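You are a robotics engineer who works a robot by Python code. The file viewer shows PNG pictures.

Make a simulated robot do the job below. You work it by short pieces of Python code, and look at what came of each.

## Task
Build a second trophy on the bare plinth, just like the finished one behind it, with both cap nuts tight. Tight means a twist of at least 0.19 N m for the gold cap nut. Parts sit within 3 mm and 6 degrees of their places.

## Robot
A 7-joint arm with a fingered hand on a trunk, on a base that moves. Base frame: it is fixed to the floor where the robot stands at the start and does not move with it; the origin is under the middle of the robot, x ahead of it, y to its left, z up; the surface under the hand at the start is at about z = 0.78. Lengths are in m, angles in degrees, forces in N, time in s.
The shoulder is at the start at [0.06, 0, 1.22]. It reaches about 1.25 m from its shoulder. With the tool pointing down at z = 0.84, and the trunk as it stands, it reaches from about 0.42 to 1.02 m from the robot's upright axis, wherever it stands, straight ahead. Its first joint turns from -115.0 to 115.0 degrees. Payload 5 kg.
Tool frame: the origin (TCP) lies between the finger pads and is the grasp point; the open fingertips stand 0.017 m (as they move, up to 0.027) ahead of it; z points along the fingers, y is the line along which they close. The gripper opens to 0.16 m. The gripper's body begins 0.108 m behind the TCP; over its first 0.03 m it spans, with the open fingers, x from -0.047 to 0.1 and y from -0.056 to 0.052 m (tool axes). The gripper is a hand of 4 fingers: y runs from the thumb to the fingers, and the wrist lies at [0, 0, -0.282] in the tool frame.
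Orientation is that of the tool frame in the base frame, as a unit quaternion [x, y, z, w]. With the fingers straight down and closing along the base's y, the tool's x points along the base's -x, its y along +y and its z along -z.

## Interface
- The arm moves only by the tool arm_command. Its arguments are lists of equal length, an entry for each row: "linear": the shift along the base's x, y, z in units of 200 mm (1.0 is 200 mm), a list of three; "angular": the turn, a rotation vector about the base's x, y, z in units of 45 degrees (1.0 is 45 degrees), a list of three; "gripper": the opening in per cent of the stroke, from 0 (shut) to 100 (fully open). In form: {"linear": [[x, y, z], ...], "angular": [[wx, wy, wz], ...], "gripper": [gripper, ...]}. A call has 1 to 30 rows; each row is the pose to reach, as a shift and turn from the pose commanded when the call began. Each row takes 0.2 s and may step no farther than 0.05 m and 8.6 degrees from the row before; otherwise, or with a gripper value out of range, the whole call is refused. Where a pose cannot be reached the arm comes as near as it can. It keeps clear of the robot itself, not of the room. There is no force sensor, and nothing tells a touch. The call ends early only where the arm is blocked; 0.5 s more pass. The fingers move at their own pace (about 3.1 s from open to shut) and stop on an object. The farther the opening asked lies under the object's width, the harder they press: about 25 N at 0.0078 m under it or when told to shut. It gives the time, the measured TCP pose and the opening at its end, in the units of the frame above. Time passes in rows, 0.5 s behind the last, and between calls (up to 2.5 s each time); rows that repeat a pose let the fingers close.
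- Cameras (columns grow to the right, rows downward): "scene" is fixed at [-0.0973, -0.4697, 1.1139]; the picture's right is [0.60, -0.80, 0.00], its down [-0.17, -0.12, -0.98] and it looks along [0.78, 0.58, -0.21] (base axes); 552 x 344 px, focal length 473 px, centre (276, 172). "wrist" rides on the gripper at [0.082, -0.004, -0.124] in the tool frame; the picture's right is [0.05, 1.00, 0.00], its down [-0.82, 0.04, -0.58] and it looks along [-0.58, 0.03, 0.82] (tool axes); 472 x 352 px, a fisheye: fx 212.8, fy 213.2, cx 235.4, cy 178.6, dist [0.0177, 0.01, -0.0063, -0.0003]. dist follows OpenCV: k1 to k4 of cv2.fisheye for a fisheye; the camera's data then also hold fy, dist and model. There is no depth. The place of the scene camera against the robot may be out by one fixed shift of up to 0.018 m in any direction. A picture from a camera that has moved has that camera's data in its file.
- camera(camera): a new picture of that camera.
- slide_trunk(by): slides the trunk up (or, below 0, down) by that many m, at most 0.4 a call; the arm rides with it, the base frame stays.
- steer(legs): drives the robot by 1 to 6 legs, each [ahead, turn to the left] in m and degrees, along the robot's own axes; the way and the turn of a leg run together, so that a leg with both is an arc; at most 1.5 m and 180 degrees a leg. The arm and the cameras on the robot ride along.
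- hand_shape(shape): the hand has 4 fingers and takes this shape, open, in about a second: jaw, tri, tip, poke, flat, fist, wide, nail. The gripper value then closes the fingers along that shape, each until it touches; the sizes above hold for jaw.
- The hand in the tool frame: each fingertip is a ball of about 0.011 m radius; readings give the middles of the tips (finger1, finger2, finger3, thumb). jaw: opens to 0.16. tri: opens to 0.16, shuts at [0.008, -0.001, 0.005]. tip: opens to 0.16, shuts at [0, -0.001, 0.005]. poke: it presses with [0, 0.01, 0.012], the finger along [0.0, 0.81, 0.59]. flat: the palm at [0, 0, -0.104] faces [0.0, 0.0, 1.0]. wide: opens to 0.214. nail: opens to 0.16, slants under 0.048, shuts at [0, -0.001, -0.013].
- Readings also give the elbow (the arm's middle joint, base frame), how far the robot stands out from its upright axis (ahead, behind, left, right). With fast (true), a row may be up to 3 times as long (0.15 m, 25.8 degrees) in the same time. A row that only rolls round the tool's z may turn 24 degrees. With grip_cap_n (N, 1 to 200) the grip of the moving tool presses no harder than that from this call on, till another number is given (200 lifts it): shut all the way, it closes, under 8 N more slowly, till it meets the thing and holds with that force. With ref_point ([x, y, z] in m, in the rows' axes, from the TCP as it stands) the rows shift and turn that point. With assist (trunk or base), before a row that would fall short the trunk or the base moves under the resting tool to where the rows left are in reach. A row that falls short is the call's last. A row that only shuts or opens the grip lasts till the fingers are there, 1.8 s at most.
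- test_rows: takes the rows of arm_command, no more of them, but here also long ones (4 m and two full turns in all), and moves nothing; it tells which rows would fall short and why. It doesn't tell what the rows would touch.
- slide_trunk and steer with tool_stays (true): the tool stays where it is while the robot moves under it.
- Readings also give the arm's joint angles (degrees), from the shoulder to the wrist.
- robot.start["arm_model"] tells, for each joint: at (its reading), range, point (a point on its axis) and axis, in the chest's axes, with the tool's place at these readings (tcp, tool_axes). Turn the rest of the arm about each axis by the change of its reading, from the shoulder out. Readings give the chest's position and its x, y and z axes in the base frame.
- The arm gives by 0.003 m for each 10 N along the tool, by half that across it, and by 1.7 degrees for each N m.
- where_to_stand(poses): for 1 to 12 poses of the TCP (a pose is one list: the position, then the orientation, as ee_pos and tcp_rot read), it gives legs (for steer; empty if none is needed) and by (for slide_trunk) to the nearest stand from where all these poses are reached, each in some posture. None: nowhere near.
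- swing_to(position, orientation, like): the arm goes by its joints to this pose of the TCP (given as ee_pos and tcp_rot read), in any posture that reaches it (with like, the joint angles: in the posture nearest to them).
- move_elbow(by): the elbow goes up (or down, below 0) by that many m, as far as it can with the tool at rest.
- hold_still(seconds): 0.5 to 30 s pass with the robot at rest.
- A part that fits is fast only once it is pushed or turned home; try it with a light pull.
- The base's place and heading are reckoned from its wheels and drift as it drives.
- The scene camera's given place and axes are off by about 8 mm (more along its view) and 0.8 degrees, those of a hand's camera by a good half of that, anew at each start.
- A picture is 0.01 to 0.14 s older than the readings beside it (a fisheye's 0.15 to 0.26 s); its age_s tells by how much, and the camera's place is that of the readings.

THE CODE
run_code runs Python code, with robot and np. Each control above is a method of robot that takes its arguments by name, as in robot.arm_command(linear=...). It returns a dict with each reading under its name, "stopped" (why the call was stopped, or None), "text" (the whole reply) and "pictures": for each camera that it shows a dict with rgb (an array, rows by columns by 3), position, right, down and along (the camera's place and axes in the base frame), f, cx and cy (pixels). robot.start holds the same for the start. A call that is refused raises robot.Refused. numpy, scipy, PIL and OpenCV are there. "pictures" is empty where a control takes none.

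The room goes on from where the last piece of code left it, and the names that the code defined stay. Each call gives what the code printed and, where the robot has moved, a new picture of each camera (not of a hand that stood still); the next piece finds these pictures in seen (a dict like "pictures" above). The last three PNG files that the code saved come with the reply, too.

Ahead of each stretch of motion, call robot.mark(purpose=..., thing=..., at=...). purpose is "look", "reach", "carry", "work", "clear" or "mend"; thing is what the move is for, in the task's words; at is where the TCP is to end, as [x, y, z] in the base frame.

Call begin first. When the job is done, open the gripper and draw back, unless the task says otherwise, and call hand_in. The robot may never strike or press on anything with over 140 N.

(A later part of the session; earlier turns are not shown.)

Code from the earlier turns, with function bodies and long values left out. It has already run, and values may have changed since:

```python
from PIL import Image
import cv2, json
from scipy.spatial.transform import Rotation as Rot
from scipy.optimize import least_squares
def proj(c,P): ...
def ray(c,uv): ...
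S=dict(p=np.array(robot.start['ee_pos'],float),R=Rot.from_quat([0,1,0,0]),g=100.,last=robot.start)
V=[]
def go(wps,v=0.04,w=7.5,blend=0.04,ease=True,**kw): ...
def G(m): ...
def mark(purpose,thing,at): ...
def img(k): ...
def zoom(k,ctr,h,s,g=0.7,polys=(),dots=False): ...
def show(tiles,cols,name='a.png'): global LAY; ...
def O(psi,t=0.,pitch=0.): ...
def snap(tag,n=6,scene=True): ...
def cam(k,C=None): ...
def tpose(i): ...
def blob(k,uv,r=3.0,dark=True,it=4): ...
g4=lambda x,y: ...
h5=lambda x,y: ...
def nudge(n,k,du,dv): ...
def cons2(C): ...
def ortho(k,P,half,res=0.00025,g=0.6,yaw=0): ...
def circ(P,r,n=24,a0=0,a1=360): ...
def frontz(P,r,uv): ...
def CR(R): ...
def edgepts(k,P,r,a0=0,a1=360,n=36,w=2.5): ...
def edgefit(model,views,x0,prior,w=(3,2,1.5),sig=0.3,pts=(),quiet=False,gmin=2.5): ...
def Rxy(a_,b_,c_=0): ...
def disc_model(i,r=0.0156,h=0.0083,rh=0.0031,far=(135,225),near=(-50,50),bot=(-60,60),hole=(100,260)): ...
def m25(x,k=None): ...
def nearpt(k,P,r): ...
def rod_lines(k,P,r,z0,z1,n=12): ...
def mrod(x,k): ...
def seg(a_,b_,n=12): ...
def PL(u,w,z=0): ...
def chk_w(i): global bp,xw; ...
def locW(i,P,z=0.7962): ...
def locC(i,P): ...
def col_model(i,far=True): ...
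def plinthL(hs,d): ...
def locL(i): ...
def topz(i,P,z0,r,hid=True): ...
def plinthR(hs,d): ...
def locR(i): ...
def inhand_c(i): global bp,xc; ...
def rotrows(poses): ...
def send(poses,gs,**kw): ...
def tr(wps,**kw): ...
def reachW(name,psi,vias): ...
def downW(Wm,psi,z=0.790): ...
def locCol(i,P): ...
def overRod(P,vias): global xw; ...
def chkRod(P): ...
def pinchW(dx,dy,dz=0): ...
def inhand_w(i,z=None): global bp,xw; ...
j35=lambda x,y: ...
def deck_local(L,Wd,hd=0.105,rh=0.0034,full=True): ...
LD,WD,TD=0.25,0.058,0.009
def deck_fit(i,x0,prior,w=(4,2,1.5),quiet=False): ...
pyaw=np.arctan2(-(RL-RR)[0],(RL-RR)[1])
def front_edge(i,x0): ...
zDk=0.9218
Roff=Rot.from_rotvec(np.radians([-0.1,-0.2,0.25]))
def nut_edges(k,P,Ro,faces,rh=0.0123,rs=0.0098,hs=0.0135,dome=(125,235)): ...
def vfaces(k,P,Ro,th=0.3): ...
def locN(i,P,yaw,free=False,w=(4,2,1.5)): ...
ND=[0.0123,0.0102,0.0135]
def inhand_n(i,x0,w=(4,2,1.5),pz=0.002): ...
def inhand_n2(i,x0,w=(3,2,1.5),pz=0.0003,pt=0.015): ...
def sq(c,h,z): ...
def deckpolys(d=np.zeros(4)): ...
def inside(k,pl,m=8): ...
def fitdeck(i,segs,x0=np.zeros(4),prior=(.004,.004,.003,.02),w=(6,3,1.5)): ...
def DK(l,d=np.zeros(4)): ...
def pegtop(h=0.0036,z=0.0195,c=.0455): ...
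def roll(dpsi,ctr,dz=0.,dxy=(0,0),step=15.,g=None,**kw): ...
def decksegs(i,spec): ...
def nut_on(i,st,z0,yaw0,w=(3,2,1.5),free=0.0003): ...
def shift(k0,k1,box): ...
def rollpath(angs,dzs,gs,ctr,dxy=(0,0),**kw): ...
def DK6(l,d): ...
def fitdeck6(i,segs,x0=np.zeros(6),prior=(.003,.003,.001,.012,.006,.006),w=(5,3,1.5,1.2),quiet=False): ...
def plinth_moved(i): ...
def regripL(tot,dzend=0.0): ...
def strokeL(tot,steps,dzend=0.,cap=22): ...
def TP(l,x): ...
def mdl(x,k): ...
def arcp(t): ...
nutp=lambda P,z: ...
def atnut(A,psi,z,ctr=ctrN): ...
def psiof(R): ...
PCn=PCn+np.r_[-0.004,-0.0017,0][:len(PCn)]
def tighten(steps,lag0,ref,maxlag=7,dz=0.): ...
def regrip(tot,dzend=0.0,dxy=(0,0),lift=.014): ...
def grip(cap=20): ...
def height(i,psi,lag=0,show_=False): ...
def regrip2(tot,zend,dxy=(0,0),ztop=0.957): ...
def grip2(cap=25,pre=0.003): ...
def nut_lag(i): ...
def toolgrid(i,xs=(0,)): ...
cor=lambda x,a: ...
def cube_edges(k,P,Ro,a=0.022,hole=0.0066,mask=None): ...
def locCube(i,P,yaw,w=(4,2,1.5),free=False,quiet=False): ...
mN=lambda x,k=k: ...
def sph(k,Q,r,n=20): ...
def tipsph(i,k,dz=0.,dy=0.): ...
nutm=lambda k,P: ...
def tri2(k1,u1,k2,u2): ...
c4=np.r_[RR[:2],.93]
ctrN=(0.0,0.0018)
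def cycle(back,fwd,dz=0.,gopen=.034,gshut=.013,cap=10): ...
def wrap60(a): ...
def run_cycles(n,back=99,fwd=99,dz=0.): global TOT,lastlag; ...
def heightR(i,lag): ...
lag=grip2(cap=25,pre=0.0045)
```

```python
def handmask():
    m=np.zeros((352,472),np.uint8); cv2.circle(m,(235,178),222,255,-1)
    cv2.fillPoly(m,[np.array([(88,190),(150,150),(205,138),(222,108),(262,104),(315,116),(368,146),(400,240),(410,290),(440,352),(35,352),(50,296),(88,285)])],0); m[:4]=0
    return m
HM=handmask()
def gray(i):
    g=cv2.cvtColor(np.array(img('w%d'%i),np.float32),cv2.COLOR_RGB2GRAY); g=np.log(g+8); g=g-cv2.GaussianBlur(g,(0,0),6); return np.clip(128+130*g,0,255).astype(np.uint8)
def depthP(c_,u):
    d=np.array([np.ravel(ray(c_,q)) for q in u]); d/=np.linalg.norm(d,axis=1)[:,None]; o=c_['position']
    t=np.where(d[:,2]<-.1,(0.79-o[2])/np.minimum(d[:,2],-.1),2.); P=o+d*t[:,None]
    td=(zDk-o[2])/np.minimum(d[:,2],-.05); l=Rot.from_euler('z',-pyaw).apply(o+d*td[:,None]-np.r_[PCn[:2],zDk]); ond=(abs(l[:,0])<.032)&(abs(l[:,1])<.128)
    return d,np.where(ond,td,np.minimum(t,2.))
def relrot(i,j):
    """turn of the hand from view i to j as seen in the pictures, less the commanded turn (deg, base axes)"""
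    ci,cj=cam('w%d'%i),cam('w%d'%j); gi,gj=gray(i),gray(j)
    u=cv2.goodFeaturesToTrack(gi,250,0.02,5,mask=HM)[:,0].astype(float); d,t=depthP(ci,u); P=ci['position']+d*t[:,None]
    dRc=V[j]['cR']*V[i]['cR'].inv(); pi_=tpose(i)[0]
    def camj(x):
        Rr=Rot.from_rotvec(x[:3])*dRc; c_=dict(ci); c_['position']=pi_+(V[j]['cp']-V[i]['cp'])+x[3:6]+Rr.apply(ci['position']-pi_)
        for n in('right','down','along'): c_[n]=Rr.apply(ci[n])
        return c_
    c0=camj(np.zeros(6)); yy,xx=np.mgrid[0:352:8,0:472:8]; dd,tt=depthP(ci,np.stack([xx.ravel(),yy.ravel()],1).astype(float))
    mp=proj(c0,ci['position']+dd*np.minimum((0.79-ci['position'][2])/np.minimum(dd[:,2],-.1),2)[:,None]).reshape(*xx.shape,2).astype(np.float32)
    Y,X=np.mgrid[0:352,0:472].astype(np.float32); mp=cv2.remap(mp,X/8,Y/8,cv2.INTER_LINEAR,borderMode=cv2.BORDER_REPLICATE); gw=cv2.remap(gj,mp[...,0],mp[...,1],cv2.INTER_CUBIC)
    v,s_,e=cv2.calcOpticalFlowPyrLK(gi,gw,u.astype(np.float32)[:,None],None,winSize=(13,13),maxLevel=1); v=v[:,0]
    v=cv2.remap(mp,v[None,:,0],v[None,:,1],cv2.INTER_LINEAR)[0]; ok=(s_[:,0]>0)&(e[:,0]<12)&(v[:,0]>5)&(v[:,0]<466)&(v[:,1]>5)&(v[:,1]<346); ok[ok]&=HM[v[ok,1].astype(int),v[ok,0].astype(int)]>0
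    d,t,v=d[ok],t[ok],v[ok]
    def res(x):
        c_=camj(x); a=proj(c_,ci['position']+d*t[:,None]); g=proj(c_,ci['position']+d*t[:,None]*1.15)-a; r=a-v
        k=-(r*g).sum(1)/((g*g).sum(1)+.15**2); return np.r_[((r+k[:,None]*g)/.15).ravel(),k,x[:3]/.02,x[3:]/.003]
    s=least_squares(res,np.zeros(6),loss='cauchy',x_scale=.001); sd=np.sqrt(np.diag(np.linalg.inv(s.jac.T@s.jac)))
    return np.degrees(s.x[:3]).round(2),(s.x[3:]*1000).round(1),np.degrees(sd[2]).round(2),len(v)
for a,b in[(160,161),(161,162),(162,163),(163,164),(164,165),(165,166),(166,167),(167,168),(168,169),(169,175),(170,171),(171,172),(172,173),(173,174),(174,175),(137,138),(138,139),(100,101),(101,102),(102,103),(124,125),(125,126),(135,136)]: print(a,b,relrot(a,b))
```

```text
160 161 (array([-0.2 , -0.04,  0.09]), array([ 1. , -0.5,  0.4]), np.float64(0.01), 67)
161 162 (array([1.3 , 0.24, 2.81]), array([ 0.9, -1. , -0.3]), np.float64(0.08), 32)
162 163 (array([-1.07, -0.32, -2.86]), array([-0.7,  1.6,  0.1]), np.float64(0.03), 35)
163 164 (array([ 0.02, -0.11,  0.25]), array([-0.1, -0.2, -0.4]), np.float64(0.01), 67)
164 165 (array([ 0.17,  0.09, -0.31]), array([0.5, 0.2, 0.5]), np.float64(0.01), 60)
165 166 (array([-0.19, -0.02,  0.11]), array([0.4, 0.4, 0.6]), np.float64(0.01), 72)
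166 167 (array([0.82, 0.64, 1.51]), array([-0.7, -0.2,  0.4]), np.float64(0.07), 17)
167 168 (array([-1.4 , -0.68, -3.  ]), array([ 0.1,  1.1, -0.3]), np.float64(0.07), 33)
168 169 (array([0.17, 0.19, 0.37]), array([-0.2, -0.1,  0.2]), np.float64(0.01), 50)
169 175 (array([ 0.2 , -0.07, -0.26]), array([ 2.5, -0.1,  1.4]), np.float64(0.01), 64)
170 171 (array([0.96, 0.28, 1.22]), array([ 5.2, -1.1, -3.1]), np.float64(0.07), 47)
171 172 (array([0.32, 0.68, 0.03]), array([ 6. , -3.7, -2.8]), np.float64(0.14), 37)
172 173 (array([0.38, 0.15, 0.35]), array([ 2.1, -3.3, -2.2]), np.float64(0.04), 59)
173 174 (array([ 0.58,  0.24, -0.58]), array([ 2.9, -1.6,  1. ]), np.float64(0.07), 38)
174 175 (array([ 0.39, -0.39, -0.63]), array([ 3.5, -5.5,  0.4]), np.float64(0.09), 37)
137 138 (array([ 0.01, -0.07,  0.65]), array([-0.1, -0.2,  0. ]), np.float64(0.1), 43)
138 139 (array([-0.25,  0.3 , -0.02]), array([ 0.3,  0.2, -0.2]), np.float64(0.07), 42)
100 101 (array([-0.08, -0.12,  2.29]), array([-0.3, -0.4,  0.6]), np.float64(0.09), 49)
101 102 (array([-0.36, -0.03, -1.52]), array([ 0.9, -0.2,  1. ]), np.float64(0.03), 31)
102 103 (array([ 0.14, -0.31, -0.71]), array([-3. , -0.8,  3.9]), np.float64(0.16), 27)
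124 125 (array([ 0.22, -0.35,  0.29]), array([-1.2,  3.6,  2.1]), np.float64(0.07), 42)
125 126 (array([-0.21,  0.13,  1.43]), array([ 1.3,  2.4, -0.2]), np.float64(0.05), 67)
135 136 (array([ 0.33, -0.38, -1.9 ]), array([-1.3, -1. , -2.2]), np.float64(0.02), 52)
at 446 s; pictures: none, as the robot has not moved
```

```python
snap('settled',n=3); i=len(V)-1; l0=nut_lag(i); print(l0, psiof(Roff*S['R']))
def nutyaw(i,lag=None): return (psiof(Roff*V[i]['cR'])-(nut_lag(i)[0] if lag is None else lag))%60
print('nut yaw',nutyaw(i))
rollpath([0,8,28,50,72,89,95],[.002,.0035,.004,.0045,.0045,.0045,.0045],[.030]+[.034]*5+[.028],ctrN)
lag=grip2(cap=25,pre=0.004); print('nut yaw',nutyaw(len(V)-1))
if lag is not None:
    rollpath([-12,-24,-24],[0,0,0],[0,0,0],ctrN)
    snap('twist',n=3); i=len(V)-1; print(nut_lag(i),'nut yaw',nutyaw(i),shift('s175','s%d'%i,(298,183,324,210)))
show([zoom('w%d'%j,(231,160),30,8) for j in range(len(V)-3,len(V))],3)
```

```text
V176 settled: tp=[0.9271 0.2226 0.9431] cam-cmd=[3.  2.7 2.1] read-cmd=[3.5 3.1 1.7] dR=[ 0.69  0.01 -0.  ] op=0.014 J=[-11.2, 63.3, 7.7, 76.2, -9.3, 40.6, 89.1]
   tips=[[29.9, 15.2, 5.0], [-0.3, 20.0, 6.3], [-30.2, 15.4, 4.2], [0.5, -18.6, 4.8]]
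(28.0, 229.5, 158.9, 0.26) -157.01681448715976
nut yaw 54.98318551284024
[[29.8, 9.1, 2.5], [1.1, 23.4, 7.5], [-30.3, 8.9, 2.2], [-0.6, -15.0, 0.9]]
V177 gripped: tp=[0.9244 0.2159 0.9455] cam-cmd=[ 1.2 -1.6  4. ] read-cmd=[ 2.4 -0.2  5.2] dR=[-0.25  0.47  0.28] op=0.014 J=[0.4, 66.5, 27.7, 76.1, -35.9, 46.3, 10.2]
   tips=[[30.4, 6.8, 2.1], [1.1, 23.4, 7.5], [-30.1, 6.7, 1.4], [0.6, -15.0, 2.1]]
lag (6.0, 232.3, 153.6, 0.26)
nut yaw 51.983825434676845
V178 twist: tp=[0.9252 0.2151 0.9478] cam-cmd=[ 2.2 -3.   6.3] read-cmd=[ 2.7 -1.8  5.9] dR=[-0.3   0.7   0.17] op=0.0142 J=[-2.6, 65.3, 22.3, 75.9, -29.2, 44.9, 30.2]
   tips=[[30.2, 12.3, 5.6], [0.3, 22.5, 7.3], [-31.0, 11.8, 4.0], [0.6, -15.3, 2.1]]
(-14.0, 231.9, 149.5, 0.23) nut yaw 47.9829661005399 (array([ 0.05, -0.01]), 0.9857)
at 452 s; pictures: scene, wrist, a.png
```

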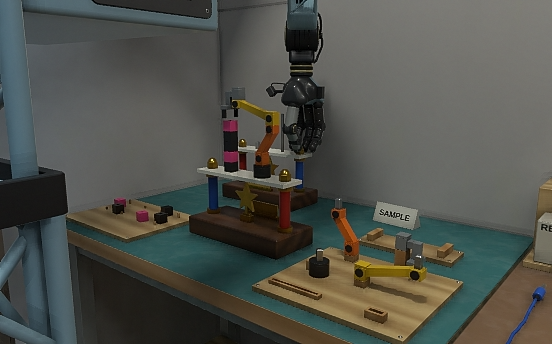

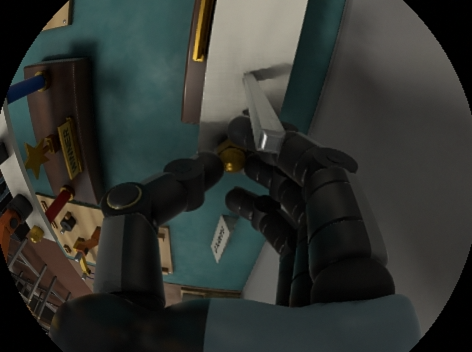

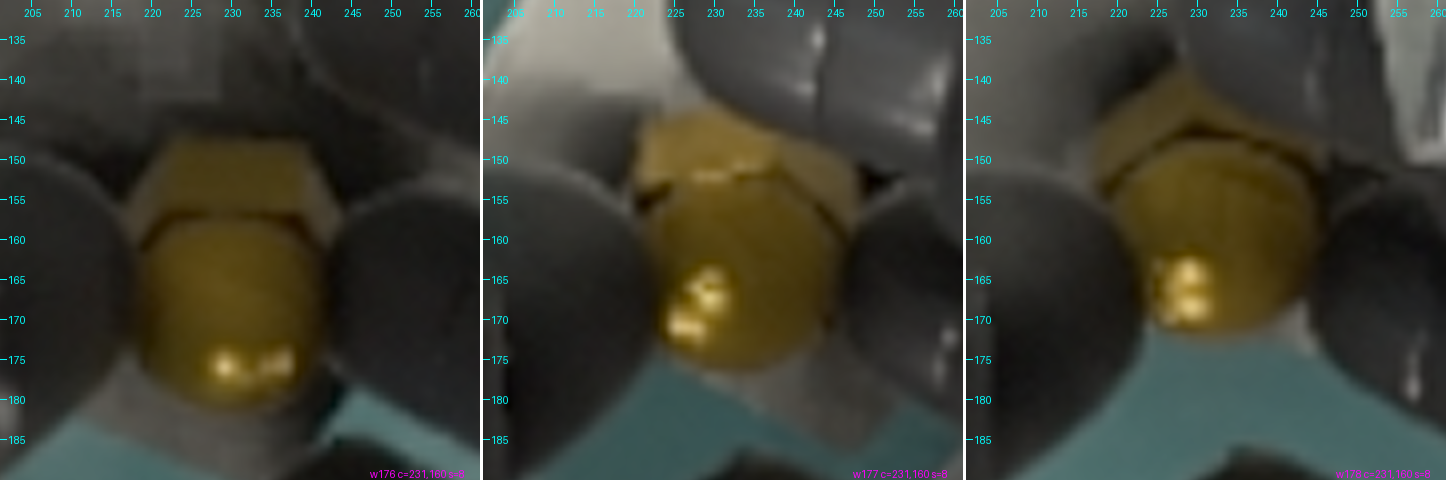

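```python
snap('settled',n=3); i=len(V)-1; print(nut_lag(i),S['p'])
rollpath([0,0,8,15,18,18],[.003,.004,.004,.004,.004,.004],[.026,.034,.034,.034,.032,.032],ctrN)
snap('open',n=4); i=len(V)-1; lag=nut_lag(i); print(lag,'nut yaw',nutyaw(i),psiof(Roff*S['R']))
sg=decksegs(i,[('-x',-.11,.03),('+x',-.04,.03),('-y',.008,.016),('-y',-.018,-.013)])
xd,md=fitdeck(i,sg,x0=[0,-.001,-.001,0],prior=(.003,.002,.001,.01),w=(3,2,1.5)); st=DK([0,-.105,0],xd); p,R=tpose(i)
x,m=nut_on(i,st,-0.0008,psiof(R)+180-lag[0],free=0.0007); print(x,np.degrees(x[1])%60, 'in tool',R.inv().apply(st+np.r_[x[2:4],x[0]]-p),'stud in tool',R.inv().apply(st-p))
show([zoom('w%d'%(i-1),(230,158),35,10),zoom('w%d'%i,(230,158),35,10,polys=deckpolys(xd)+m,dots=True)],2)
```

```text
V179 settled: tp=[0.9252 0.2151 0.9478] cam-cmd=[ 2.2 -3.   6.3] read-cmd=[ 2.7 -1.8  5.9] dR=[-0.3   0.7   0.17] op=0.0142 J=[-2.6, 65.3, 22.3, 75.9, -29.2, 44.9, 30.2]
   tips=[[30.2, 12.3, 5.6], [0.3, 22.5, 7.3], [-31.0, 11.8, 4.0], [0.6, -15.3, 2.1]]
(-14.0, 231.9, 149.5, 0.22) [0.923  0.2182 0.9415]
V180 open: tp=[0.9261 0.2184 0.9444] cam-cmd=[ 2.9  0.8 -1.1] read-cmd=[ 3.3  2.2 -0.8] dR=[-0.18  0.43  0.3 ] op=0.0324 J=[-0.3, 66.2, 26.5, 76.1, -34.5, 45.7, 15.3]
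   tips=[[29.5, 25.6, 6.6], [0.3, 26.7, 5.4], [-31.2, 26.2, 5.7], [0.7, -29.1, 3.5]]
(6.0, 229.6, 155.2, 0.18) nut yaw 45.98361384744199 -68.01638615255801
edgefit rms 0.59 x [ 0.0011 -0.0004 -0.0011  0.0029] sd [0.0001 0.0002 0.0002 0.0014]
edgefit rms 0.93 x [-0.      1.8445 -0.0004  0.0011] sd [0.0006 0.0271 0.0002 0.0003]
[-0.      1.8445 -0.0004  0.0011] 45.68118435914336 in tool [0.0005 0.0023 0.0238] stud in tool [-0.0007  0.0022  0.0237]
at 453 s; pictures: scene, wrist, a.png
```

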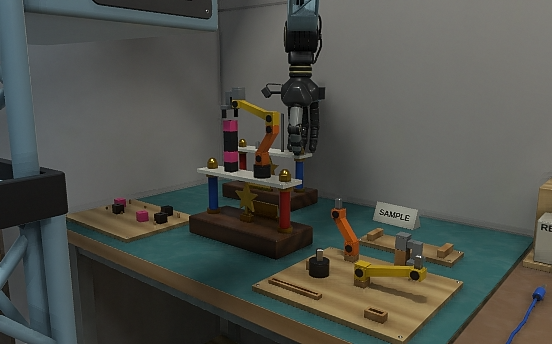

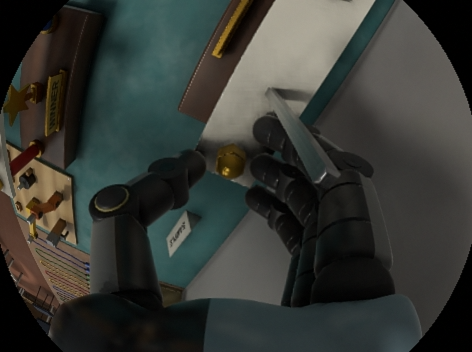

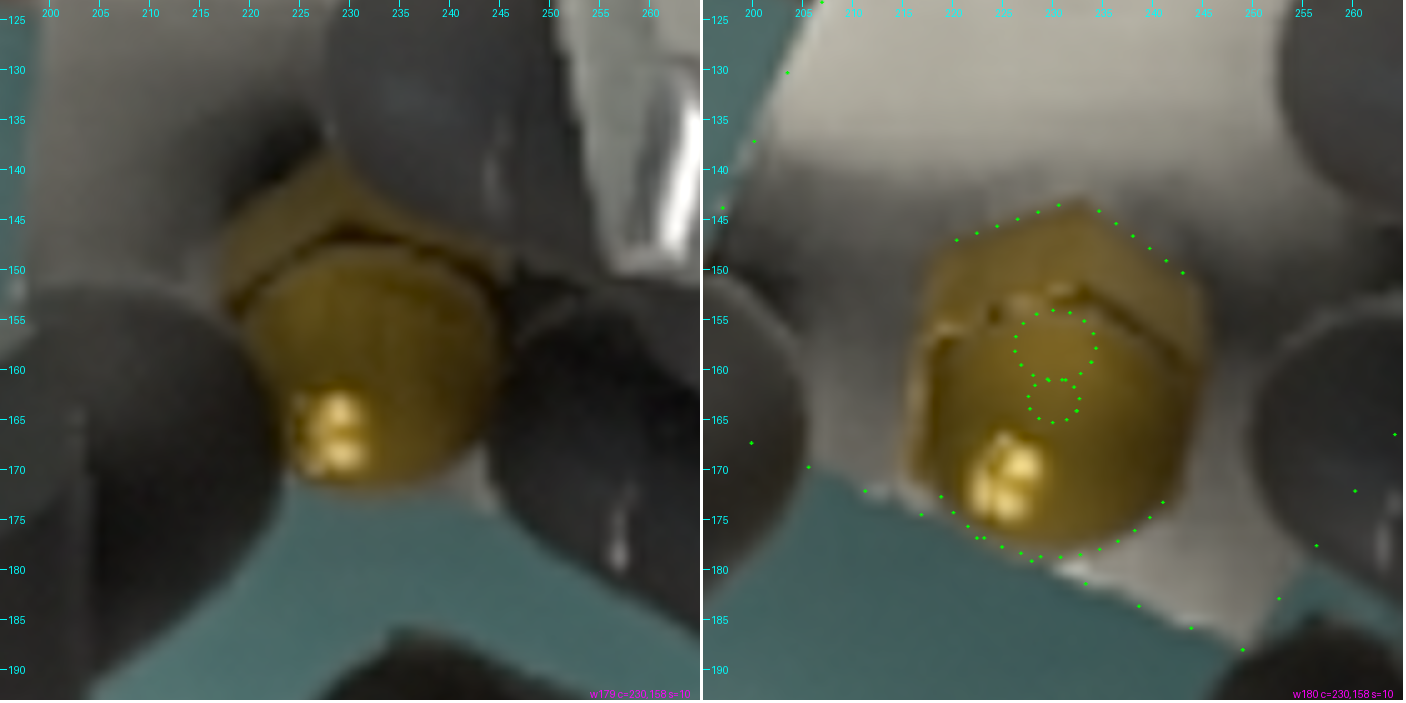

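```python
y_before=np.degrees(x[1])%60
P_=S['p']+S['R'].apply([0.001,0.0003,0])+[0,0,-.0006]
send([(P_,S['R'])]*3,[G(.022),G(.002),G(.0)],grip_cap_n=25)
t=np.array(S['last']['fingertips']); print((t*1000).round(1).tolist())
if max(t[0,1],t[2,1])<0.018:
    send([(P_+[0,0,-d],S['R']) for d in(.002,.004,.006,.006)],[0]*4)
    snap('gripped',n=3); i=len(V)-1; lag=nut_lag(i); print(lag)
    if abs(lag[2]-157)<2.5:
        rollpath([-8,-16,-18],[0,0,0],[0,0,0],ctrN)
        snap('twist',n=3); i=len(V)-1; print(nut_lag(i),'nut yaw',nutyaw(i),shift('s175','s%d'%i,(298,183,324,210)))
show([zoom('w%d'%j,(231,160),30,8) for j in range(len(V)-3,len(V))],3)
```

```text
[[31.1, 8.0, 6.2], [-0.3, 24.0, 6.6], [-29.8, 8.9, 7.7], [0.0, -20.0, 4.3]]
V181 gripped: tp=[0.9254 0.2194 0.9433] cam-cmd=[2.4 0.8 4.4] read-cmd=[ 2.4 -0.   4. ] dR=[-0.34  0.52  0.42] op=0.0077 J=[-0.4, 66.5, 26.4, 75.9, -34.5, 45.8, 15.3]
   tips=[[30.0, 5.1, 4.9], [-0.1, 23.2, 6.6], [-29.9, 7.3, 4.9], [-0.2, -16.7, 3.1]]
(11.0, 231.6, 156.9, 0.31)
V182 twist: tp=[0.9248 0.2209 0.9423] cam-cmd=[1.9 1.7 3.4] read-cmd=[2.1 2.1 4.3] dR=[-0.07  0.56  0.11] op=0.0073 J=[-2.8, 65.6, 22.3, 76.0, -29.2, 44.4, 30.6]
   tips=[[30.0, 1.9, 4.3], [0.3, 22.9, 5.7], [-30.5, 4.5, 3.6], [-0.3, -13.2, 2.7]]
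(13.0, 232.3, 159.1, 0.27) nut yaw 20.982966100539898 (array([ 0.04, -0.05]), 0.9832)
at 457 s; pictures: scene, wrist, a.png
```

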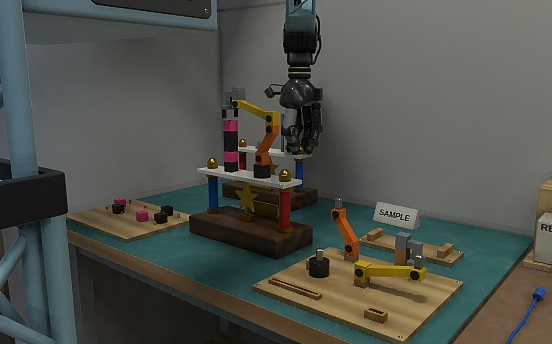

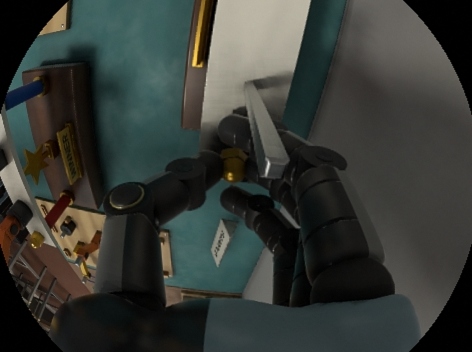

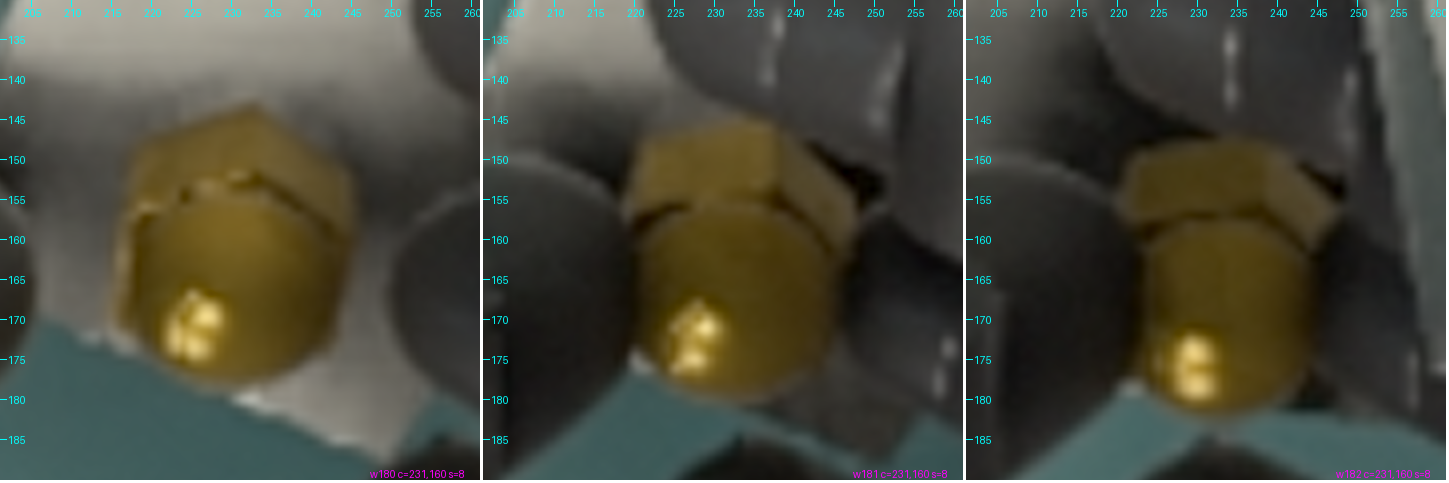

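```python
i0=len(V)
for st_ in(-22,-17,-17,-16):
    rollpath([st_/2,st_],[0,0],[0,0],ctrN)
    snap('twist',n=3); i=len(V)-1; lag=nut_lag(i); print('   ',lag,'nut yaw',nutyaw(i),shift('s175','s%d'%i,(298,183,324,210))[0])
    if abs(lag[2]-158)>3.5 or abs(lag[1]-231.5)>3: break
show([zoom('w%d'%j,(231,160),30,8) for j in range(i0,len(V))],4)
```

```text
V183 twist: tp=[0.9241 0.227  0.9437] cam-cmd=[1.1 7.1 4.8] read-cmd=[2.3 8.8 4.1] dR=[0.25 0.42 0.36] op=0.007 J=[-5.2, 64.8, 18.5, 75.8, -23.8, 43.2, 49.2]
   tips=[[30.2, -0.7, 2.8], [0.3, 22.9, 5.7], [-30.4, 0.3, 2.3], [0.3, -7.7, -0.9]]
    (6.0, 235.6, 161.2, 0.14) nut yaw 5.982429281451388 [ 0.08 -0.04]
at 458 s; pictures: scene, wrist, a.png
```

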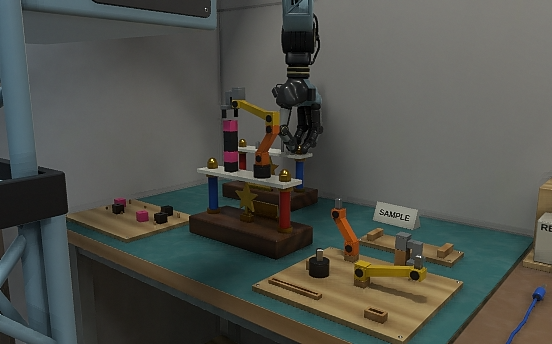

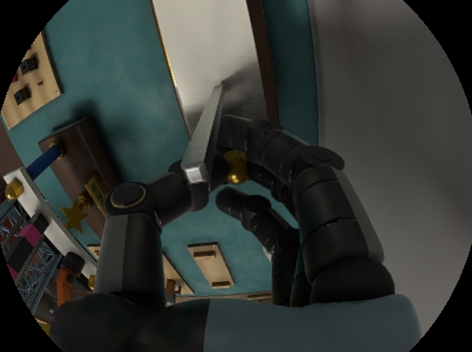

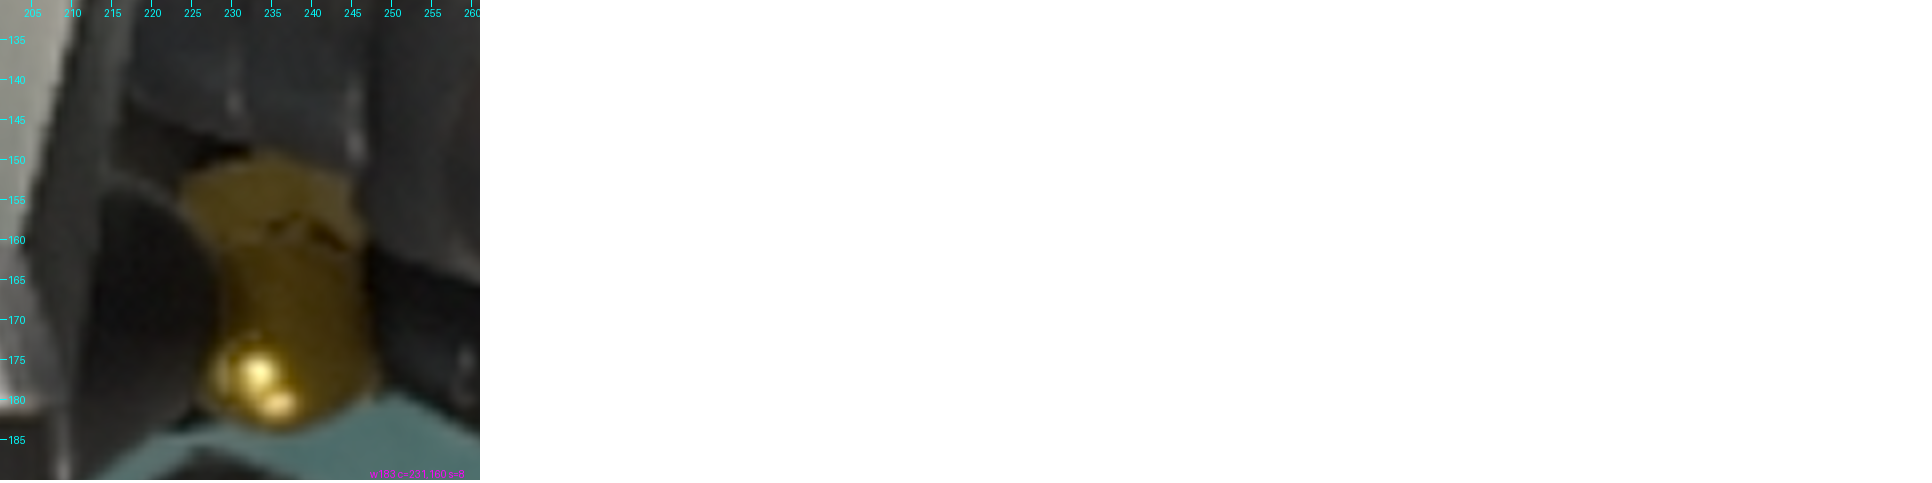

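```python
P_=S['p'].copy()
send([(P_+[0,0,d],S['R']) for d in(.002,.005,.0066,.0066)],[G(.016),G(.03),G(.034),G(.034)])
snap('open',n=4); i=len(V)-1; lag=nut_lag(i); print(lag,'nut yaw',nutyaw(i),psiof(Roff*S['R']),shift('s175','s%d'%i,(298,183,324,210))[0])
show([zoom('w%d'%i,(230,158),35,10,g=.55),zoom('s%d'%i,c4+[0,0,.008],14,25,polys=deckpolys(),dots=True)],2)
```

```text
V184 open: tp=[0.927  0.2208 0.9454] cam-cmd=[ 4.   0.9 -0.1] read-cmd=[4.5 1.2 0.9] dR=[0.03 0.17 0.17] op=0.0358 J=[-5.1, 64.3, 18.2, 76.1, -23.9, 43.1, 49.3]
   tips=[[29.5, 26.9, 6.1], [-0.2, 29.7, 7.2], [-30.3, 26.9, 6.1], [0.1, -29.7, 3.9]]
(6.0, 230.7, 157.0, 0.15) nut yaw 5.982429281451388 -108.01757071854861 [ 0.19 -0.03]
at 460 s; pictures: scene, wrist, a.png
```

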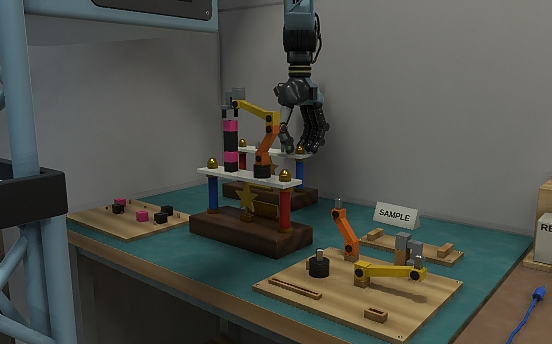

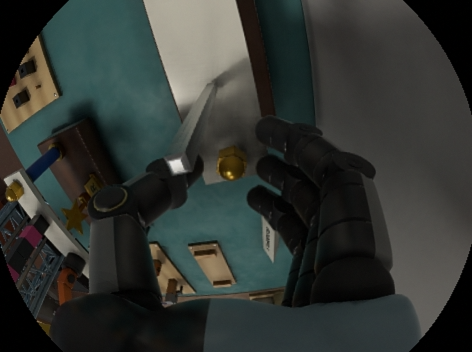

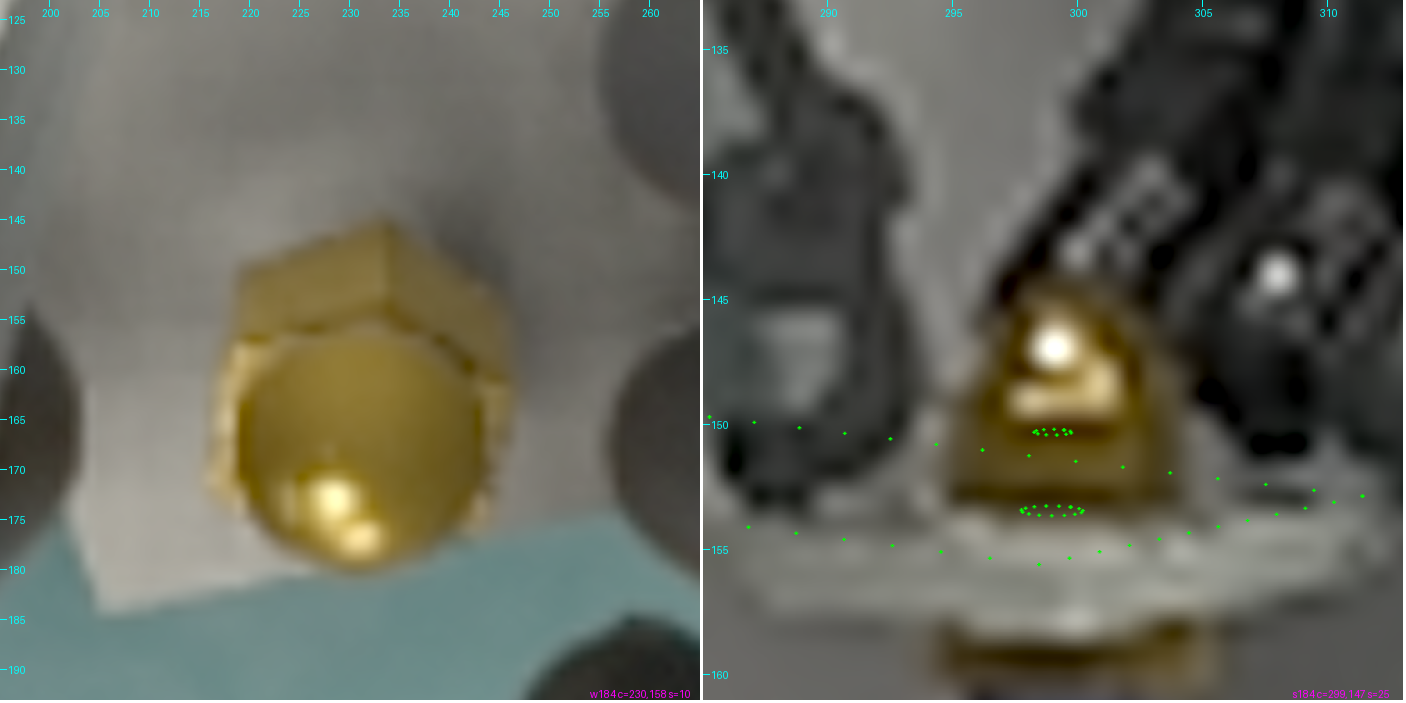

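```python
def subedge(I,p0,d,L=4,wd=1.0):
    d=np.array(d,float); d/=np.linalg.norm(d); t=np.arange(-L,L+.01,.05); pr=0
    for s_ in(-wd,0,wd):
        xy=(np.array(p0)+t[:,None]*d+s_*np.array([d[1],-d[0]])).astype(np.float32); pr=pr+cv2.remap(I,xy[None,:,0],xy[None,:,1],cv2.INTER_CUBIC)[0]/3
    g=np.abs(pr[20:]-pr[:-20]); tt=t[10:-10]; i=g.argmax(); m=(g>.6*g[i])&(abs(tt-tt[i])<1.2); w=g[m]-.6*g[i]
    return np.array(p0)+d*(tt[m]@w/w.sum())
rows=[]
for i in list(range(151,170))+[176]:
    I=np.array(img('w%d'%i),np.float32); Gm=np.ascontiguousarray(I[...,1]); Ch=np.ascontiguousarray((I[...,0]-I[...,2]))
    l=nut_lag(i); E=np.array([subedge(Gm,(u,181.5+(u-212)*.46),(0,1),5) for u in range(215,228,2)]); a=np.polyfit(E[:,0],E[:,1],1)
    D=np.array([subedge(Ch,(l[1]+.7+12.5*np.sin(t),l[2]+10.5+12.5*np.cos(t)),(np.sin(t),np.cos(t)),3) for t in np.radians(np.arange(-35,36,7))])
    s=least_squares(lambda c:np.hypot(D[:,0]-c[0],D[:,1]-c[1])-13.,[l[1],l[2]+10]); cu,cv_=s.x
    dist=(np.polyval(a,cu)-cv_)/np.hypot(1,a[0]); rows.append((i,dist,np.degrees(np.arctan(a[0])))); print(i,'dist px %.2f'%dist,'edge angle %.1f'%rows[-1][2],'lag',l[0],'gap %.1f'%((V[i]['tips'][1,1]-V[i]['tips'][3,1])*1000-22))
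```

```text
151 dist px 20.50 edge angle 25.9 lag -8.0 gap 19.7
152 dist px 19.27 edge angle 24.6 lag 16.0 gap 14.3
153 dist px 19.94 edge angle 24.5 lag -7.0 gap 18.5
154 dist px 18.91 edge angle 21.9 lag 24.0 gap 19.8
155 dist px 19.59 edge angle 19.0 lag -13.0 gap 14.0
156 dist px 19.09 edge angle 21.6 lag 13.0 gap 14.5
157 dist px 18.73 edge angle 22.1 lag -12.0 gap 15.8
158 dist px 19.29 edge angle 21.4 lag 20.0 gap 19.9
159 dist px 19.53 edge angle 25.5 lag -6.0 gap 21.4
160 dist px 19.79 edge angle 20.6 lag 14.0 gap 13.2
161 dist px 19.45 edge angle 21.3 lag -8.0 gap 14.9
162 dist px 21.06 edge angle 25.8 lag 21.0 gap 18.8
163 dist px 21.62 edge angle 21.8 lag -1.0 gap 19.2
164 dist px 21.03 edge angle 19.8 lag -24.0 gap 14.6
165 dist px 21.58 edge angle 21.9 lag -3.0 gap 15.8
166 dist px 20.59 edge angle 21.6 lag -26.0 gap 17.9
167 dist px 21.44 edge angle 29.1 lag -3.0 gap 20.2
168 dist px 20.83 edge angle 22.1 lag -2.0 gap 15.1
169 dist px 22.68 edge angle 21.6 lag 3.0 gap 17.1
176 dist px 20.54 edge angle 23.6 lag 28.0 gap 16.6
at 460 s; pictures: none, as the robot has not moved
```

```python
i=len(V)-1
Image.fromarray(np.hstack([cv2.resize(np.array(img('w%d'%i)).astype(np.uint8),None,fx=2,fy=2,interpolation=cv2.INTER_CUBIC)])).save('a.png')
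Image.fromarray(cv2.resize(np.array(seen['scene']['rgb']).astype(np.uint8),None,fx=2,fy=2,interpolation=cv2.INTER_CUBIC)).save('b.png') if 'scene' in seen else None
print(V[i].keys())
```

```text
dict_keys(['tag', 'w', 'p', 'q', 'cp', 'cR', 'tips', 'op', 'j', 'base', 'g', 's', 'tp', 'tR'])
at 460 s; pictures: a.png, b.png
```

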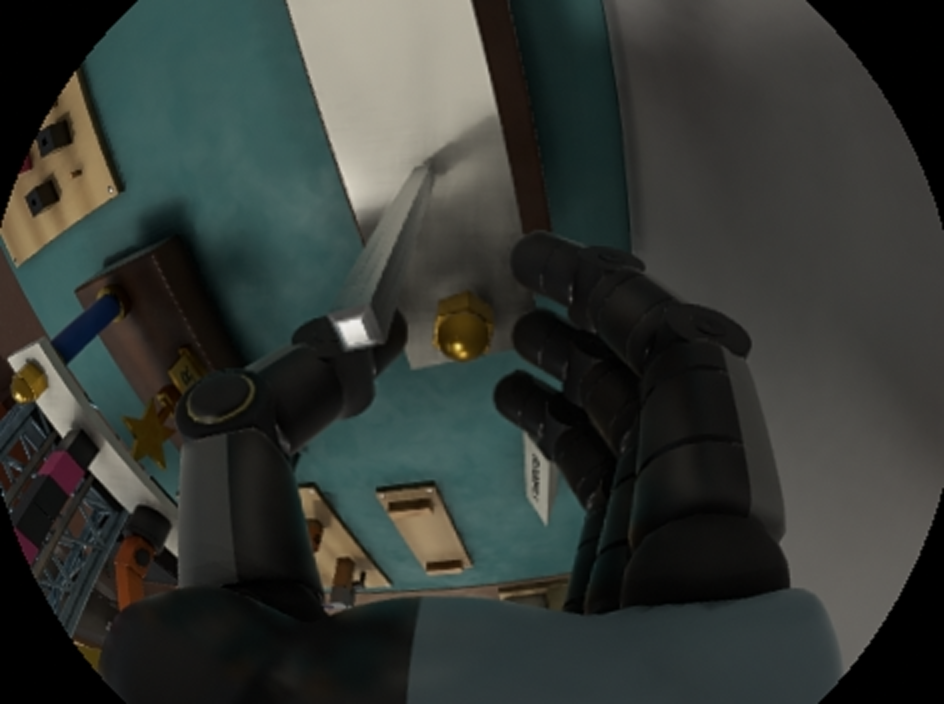

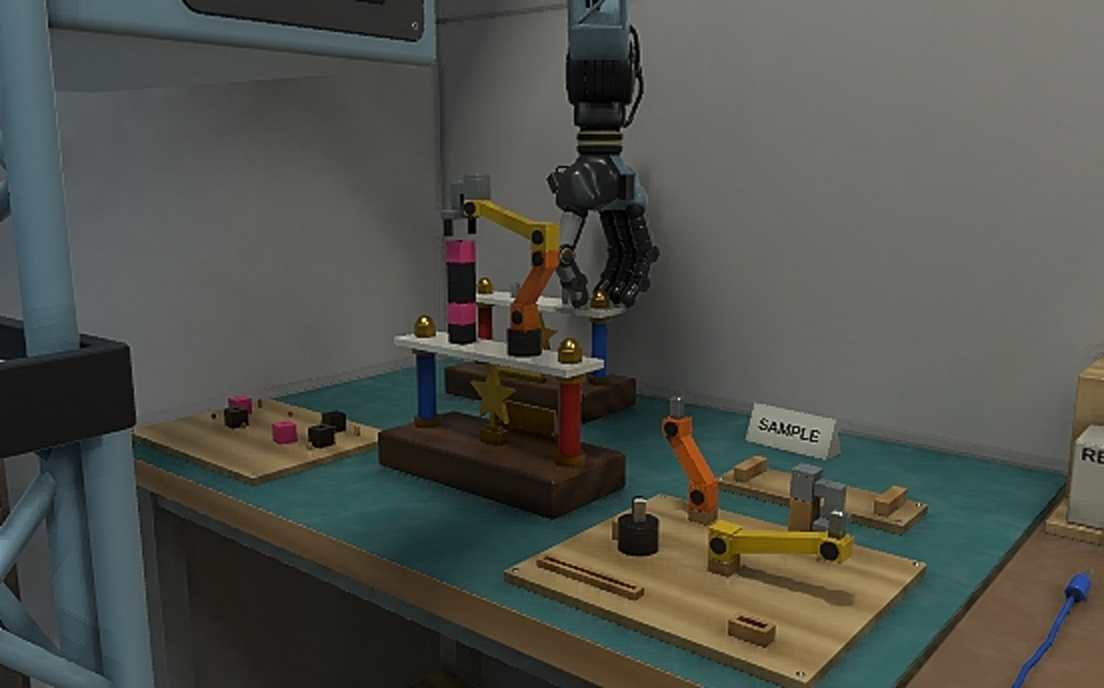

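```python
mark('work','right gold cap nut: final tightening',S['p']+S['off'])
P_=S['p'].copy(); P_[2]=0.9450
send([(P_,S['R'])],[G(.027)])
lag=grip2(25,0.005)
i=len(V)-1
show([zoom('w%d'%j,(231,160),40,8) for j in (i-1,i)],2)
```

```text
[[30.2, 5.6, 1.7], [0.4, 24.3, 7.3], [-29.6, 7.2, 2.4], [0.3, -13.9, 0.5]]
V185 gripped: tp=[0.924  0.2264 0.9476] cam-cmd=[1.1 6.5 7.6] read-cmd=[2.5 4.6 7. ] dR=[0.26 0.15 0.3 ] op=0.0087 J=[-5.4, 64.2, 18.2, 76.2, -23.7, 42.9, 49.5]
   tips=[[29.9, 3.6, 1.6], [0.2, 25.4, 7.6], [-30.1, 3.9, 1.7], [-0.1, -11.0, 1.3]]
lag (6.0, 233.8, 159.1, 0.2)
at 464 s; pictures: scene, wrist, a.png
```

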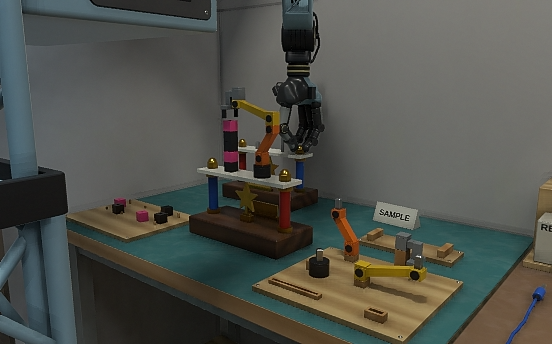

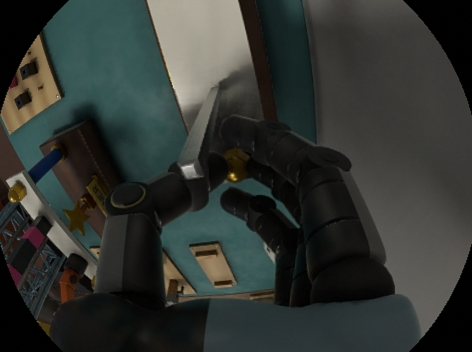

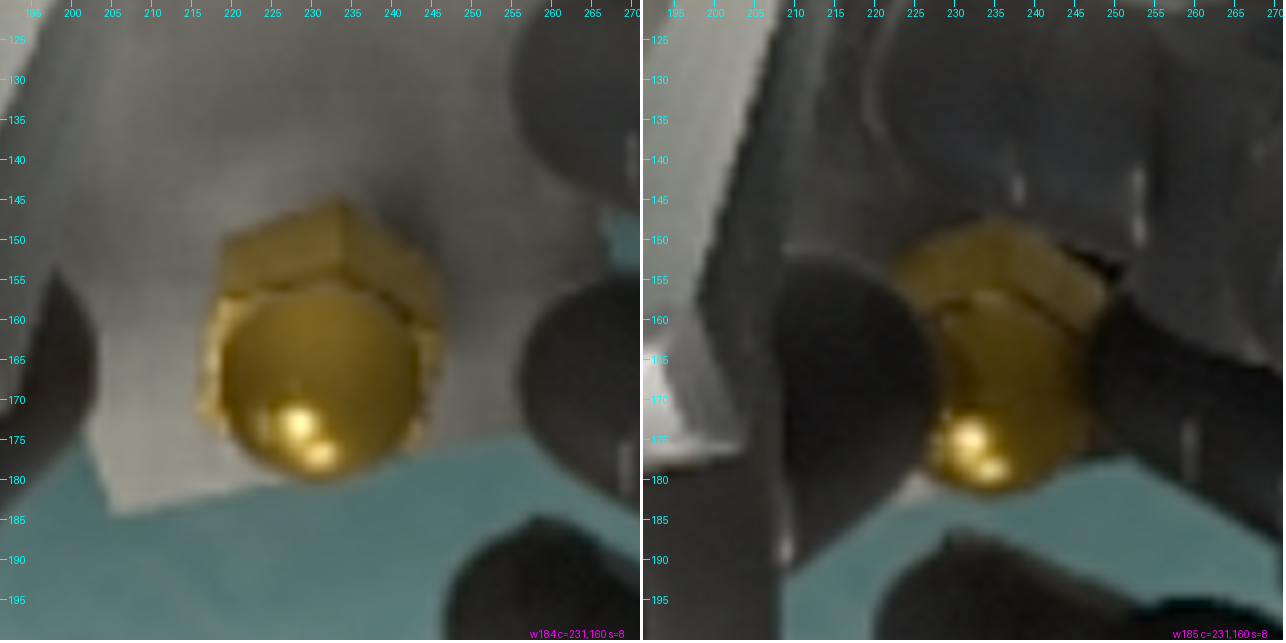

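```python
tighten([-20],6.0,(233.8,159.1))
```

```text
V186 turn: tp=[0.9279 0.23   0.9475] cam-cmd=[4.7 9.5 7.5] read-cmd=[5.2 9.2 7.1] dR=[ 0.46 -0.23  0.72] op=0.0076 J=[-8.2, 63.6, 13.7, 75.9, -17.7, 41.8, 65.3]
   tips=[[29.9, 3.6, 1.6], [0.2, 25.4, 7.6], [-30.1, 3.9, 1.7], [-0.2, -9.6, 1.1]]
   lag [  2.  220.2 170.4   0.1] plinth [-0.01  0.02]
at 466 s; pictures: scene, wrist, a.png
```

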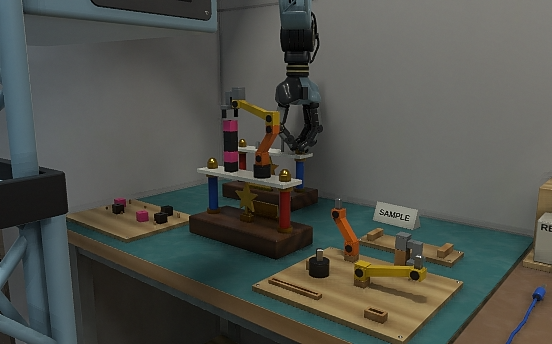

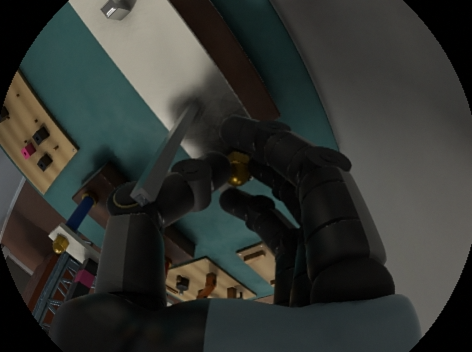

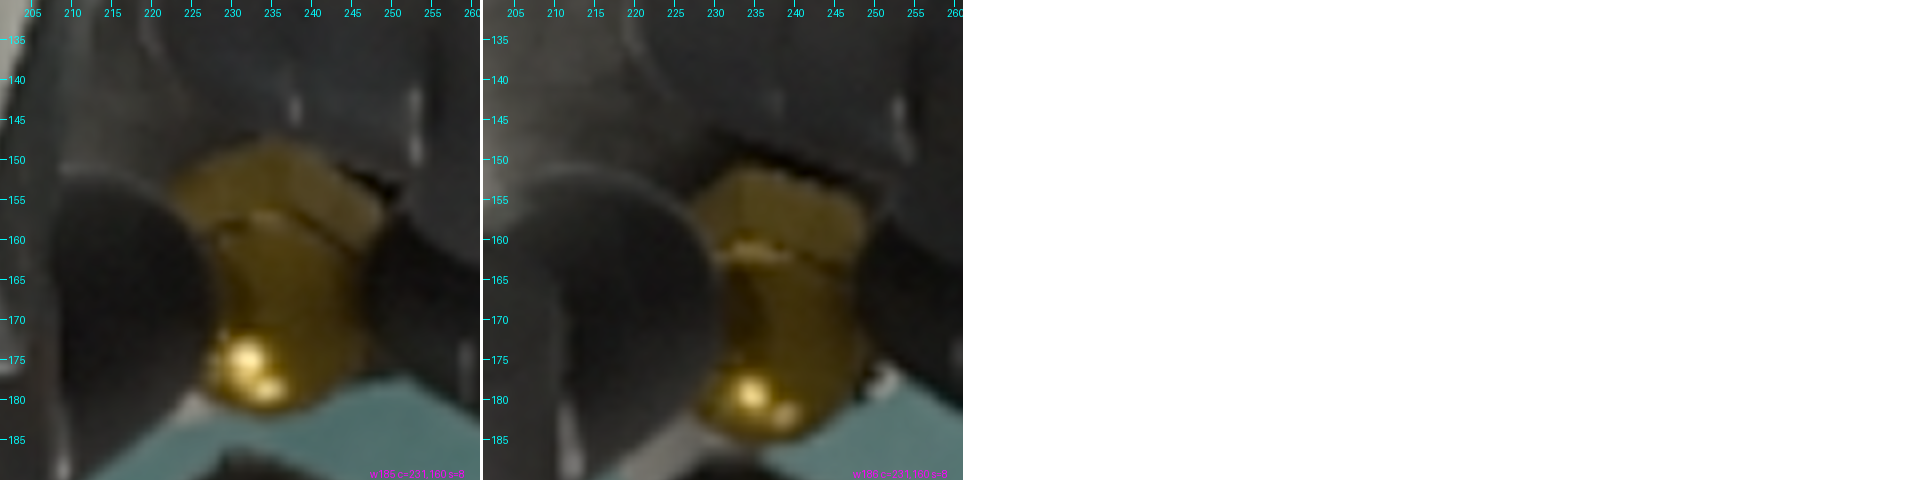

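```python
mark('clear','right gold cap nut',S['p']+S['off']+[0,0,0.012])
P_=S['p'].copy()
send([(P_+[0,0,.003],S['R']),(P_+[0,0,.006],S['R']),(P_+[0,0,.007],S['R'])],[G(.02),G(.034),G(.036)])
snap('released',n=4); i=len(V)-1
print(nut_lag(i), nutyaw(i), nut_lag(184), nutyaw(184), psiof(Roff*S['R']))
show([zoom('w%d'%j,(231,160),40,8) for j in (184,i)],2)
```

```text
V187 released: tp=[0.9255 0.2216 0.946 ] cam-cmd=[ 2.2  1.1 -1. ] read-cmd=[ 2.4  1.3 -0.9] dR=[0.23 0.22 0.09] op=0.0244 J=[-8.0, 63.4, 13.4, 76.4, -17.5, 42.0, 65.4]
   tips=[[30.0, 15.6, 3.4], [-0.2, 30.9, 7.0], [-30.0, 16.3, 3.5], [0.3, -20.2, 2.0]]
(-12.0, 234.1, 155.4, 0.35) 3.9824205136498563 (6.0, 230.7, 157.0, 0.15) 5.982429281451388 -128.01757948635014
at 467 s; pictures: scene, wrist, a.png
```

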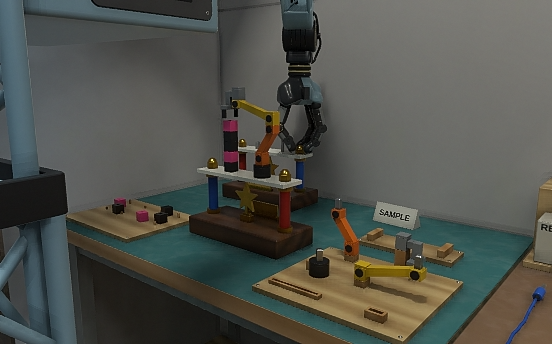

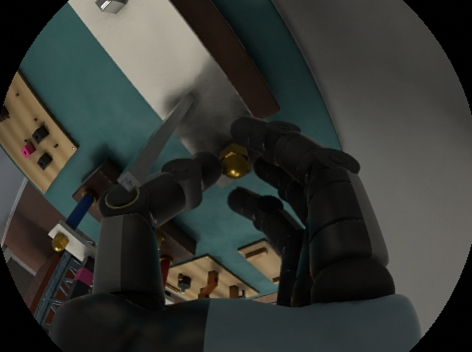

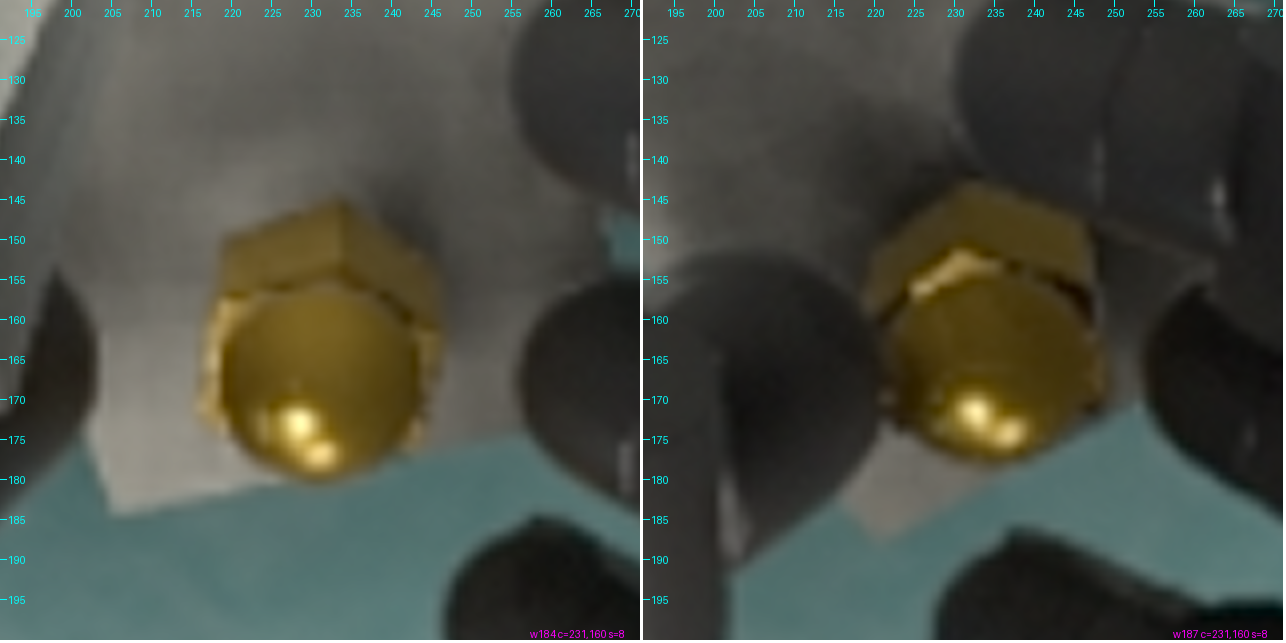

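```python
print(WD, ND, ctrN)
psi=-11; Rw=CR(O(psi)); A=np.array([0.9335,0.4279,0.962]); pe=A-Rw.apply(np.r_[ctrN,0])
p0=S['p'].copy()
wps=[(p0+[0,0,.02],S['R'],G(.036)),(np.array([0.925,0.221,1.075]),CR(O(-92)),None),(np.array([0.931,0.36,1.075]),CR(O(-40)),None),(np.r_[pe[:2],1.01],Rw,None),(pe,Rw,G(.034))]
print(tr(wps))
mark('reach','left gold cap nut',pe+S['off'])
go(wps,v=0.045,w=8)
snap('over left nut',n=4); i=len(V)-1
show([zoom('w%d'%i,(231,150),45,8)],1)
```

```text
0.058 [0.0123, 0.0102, 0.0135] (0.0, 0.0018)
every row is in reach (19 rows)
V188 over left nut: tp=[0.937  0.4252 0.961 ] cam-cmd=[ 3.9 -1.  -1. ] read-cmd=[ 2.3  0.3 -1. ] dR=[-0.21  0.19 -0.01] op=0.0347 J=[-13.4, 76.7, 37.2, 53.3, -41.9, 61.5, -31.8]
   tips=[[29.2, 27.9, 6.5], [0.5, 27.2, 6.5], [-29.1, 28.4, 6.2], [0.0, -29.2, 3.7]]
at 472 s; pictures: scene, wrist, a.png
```

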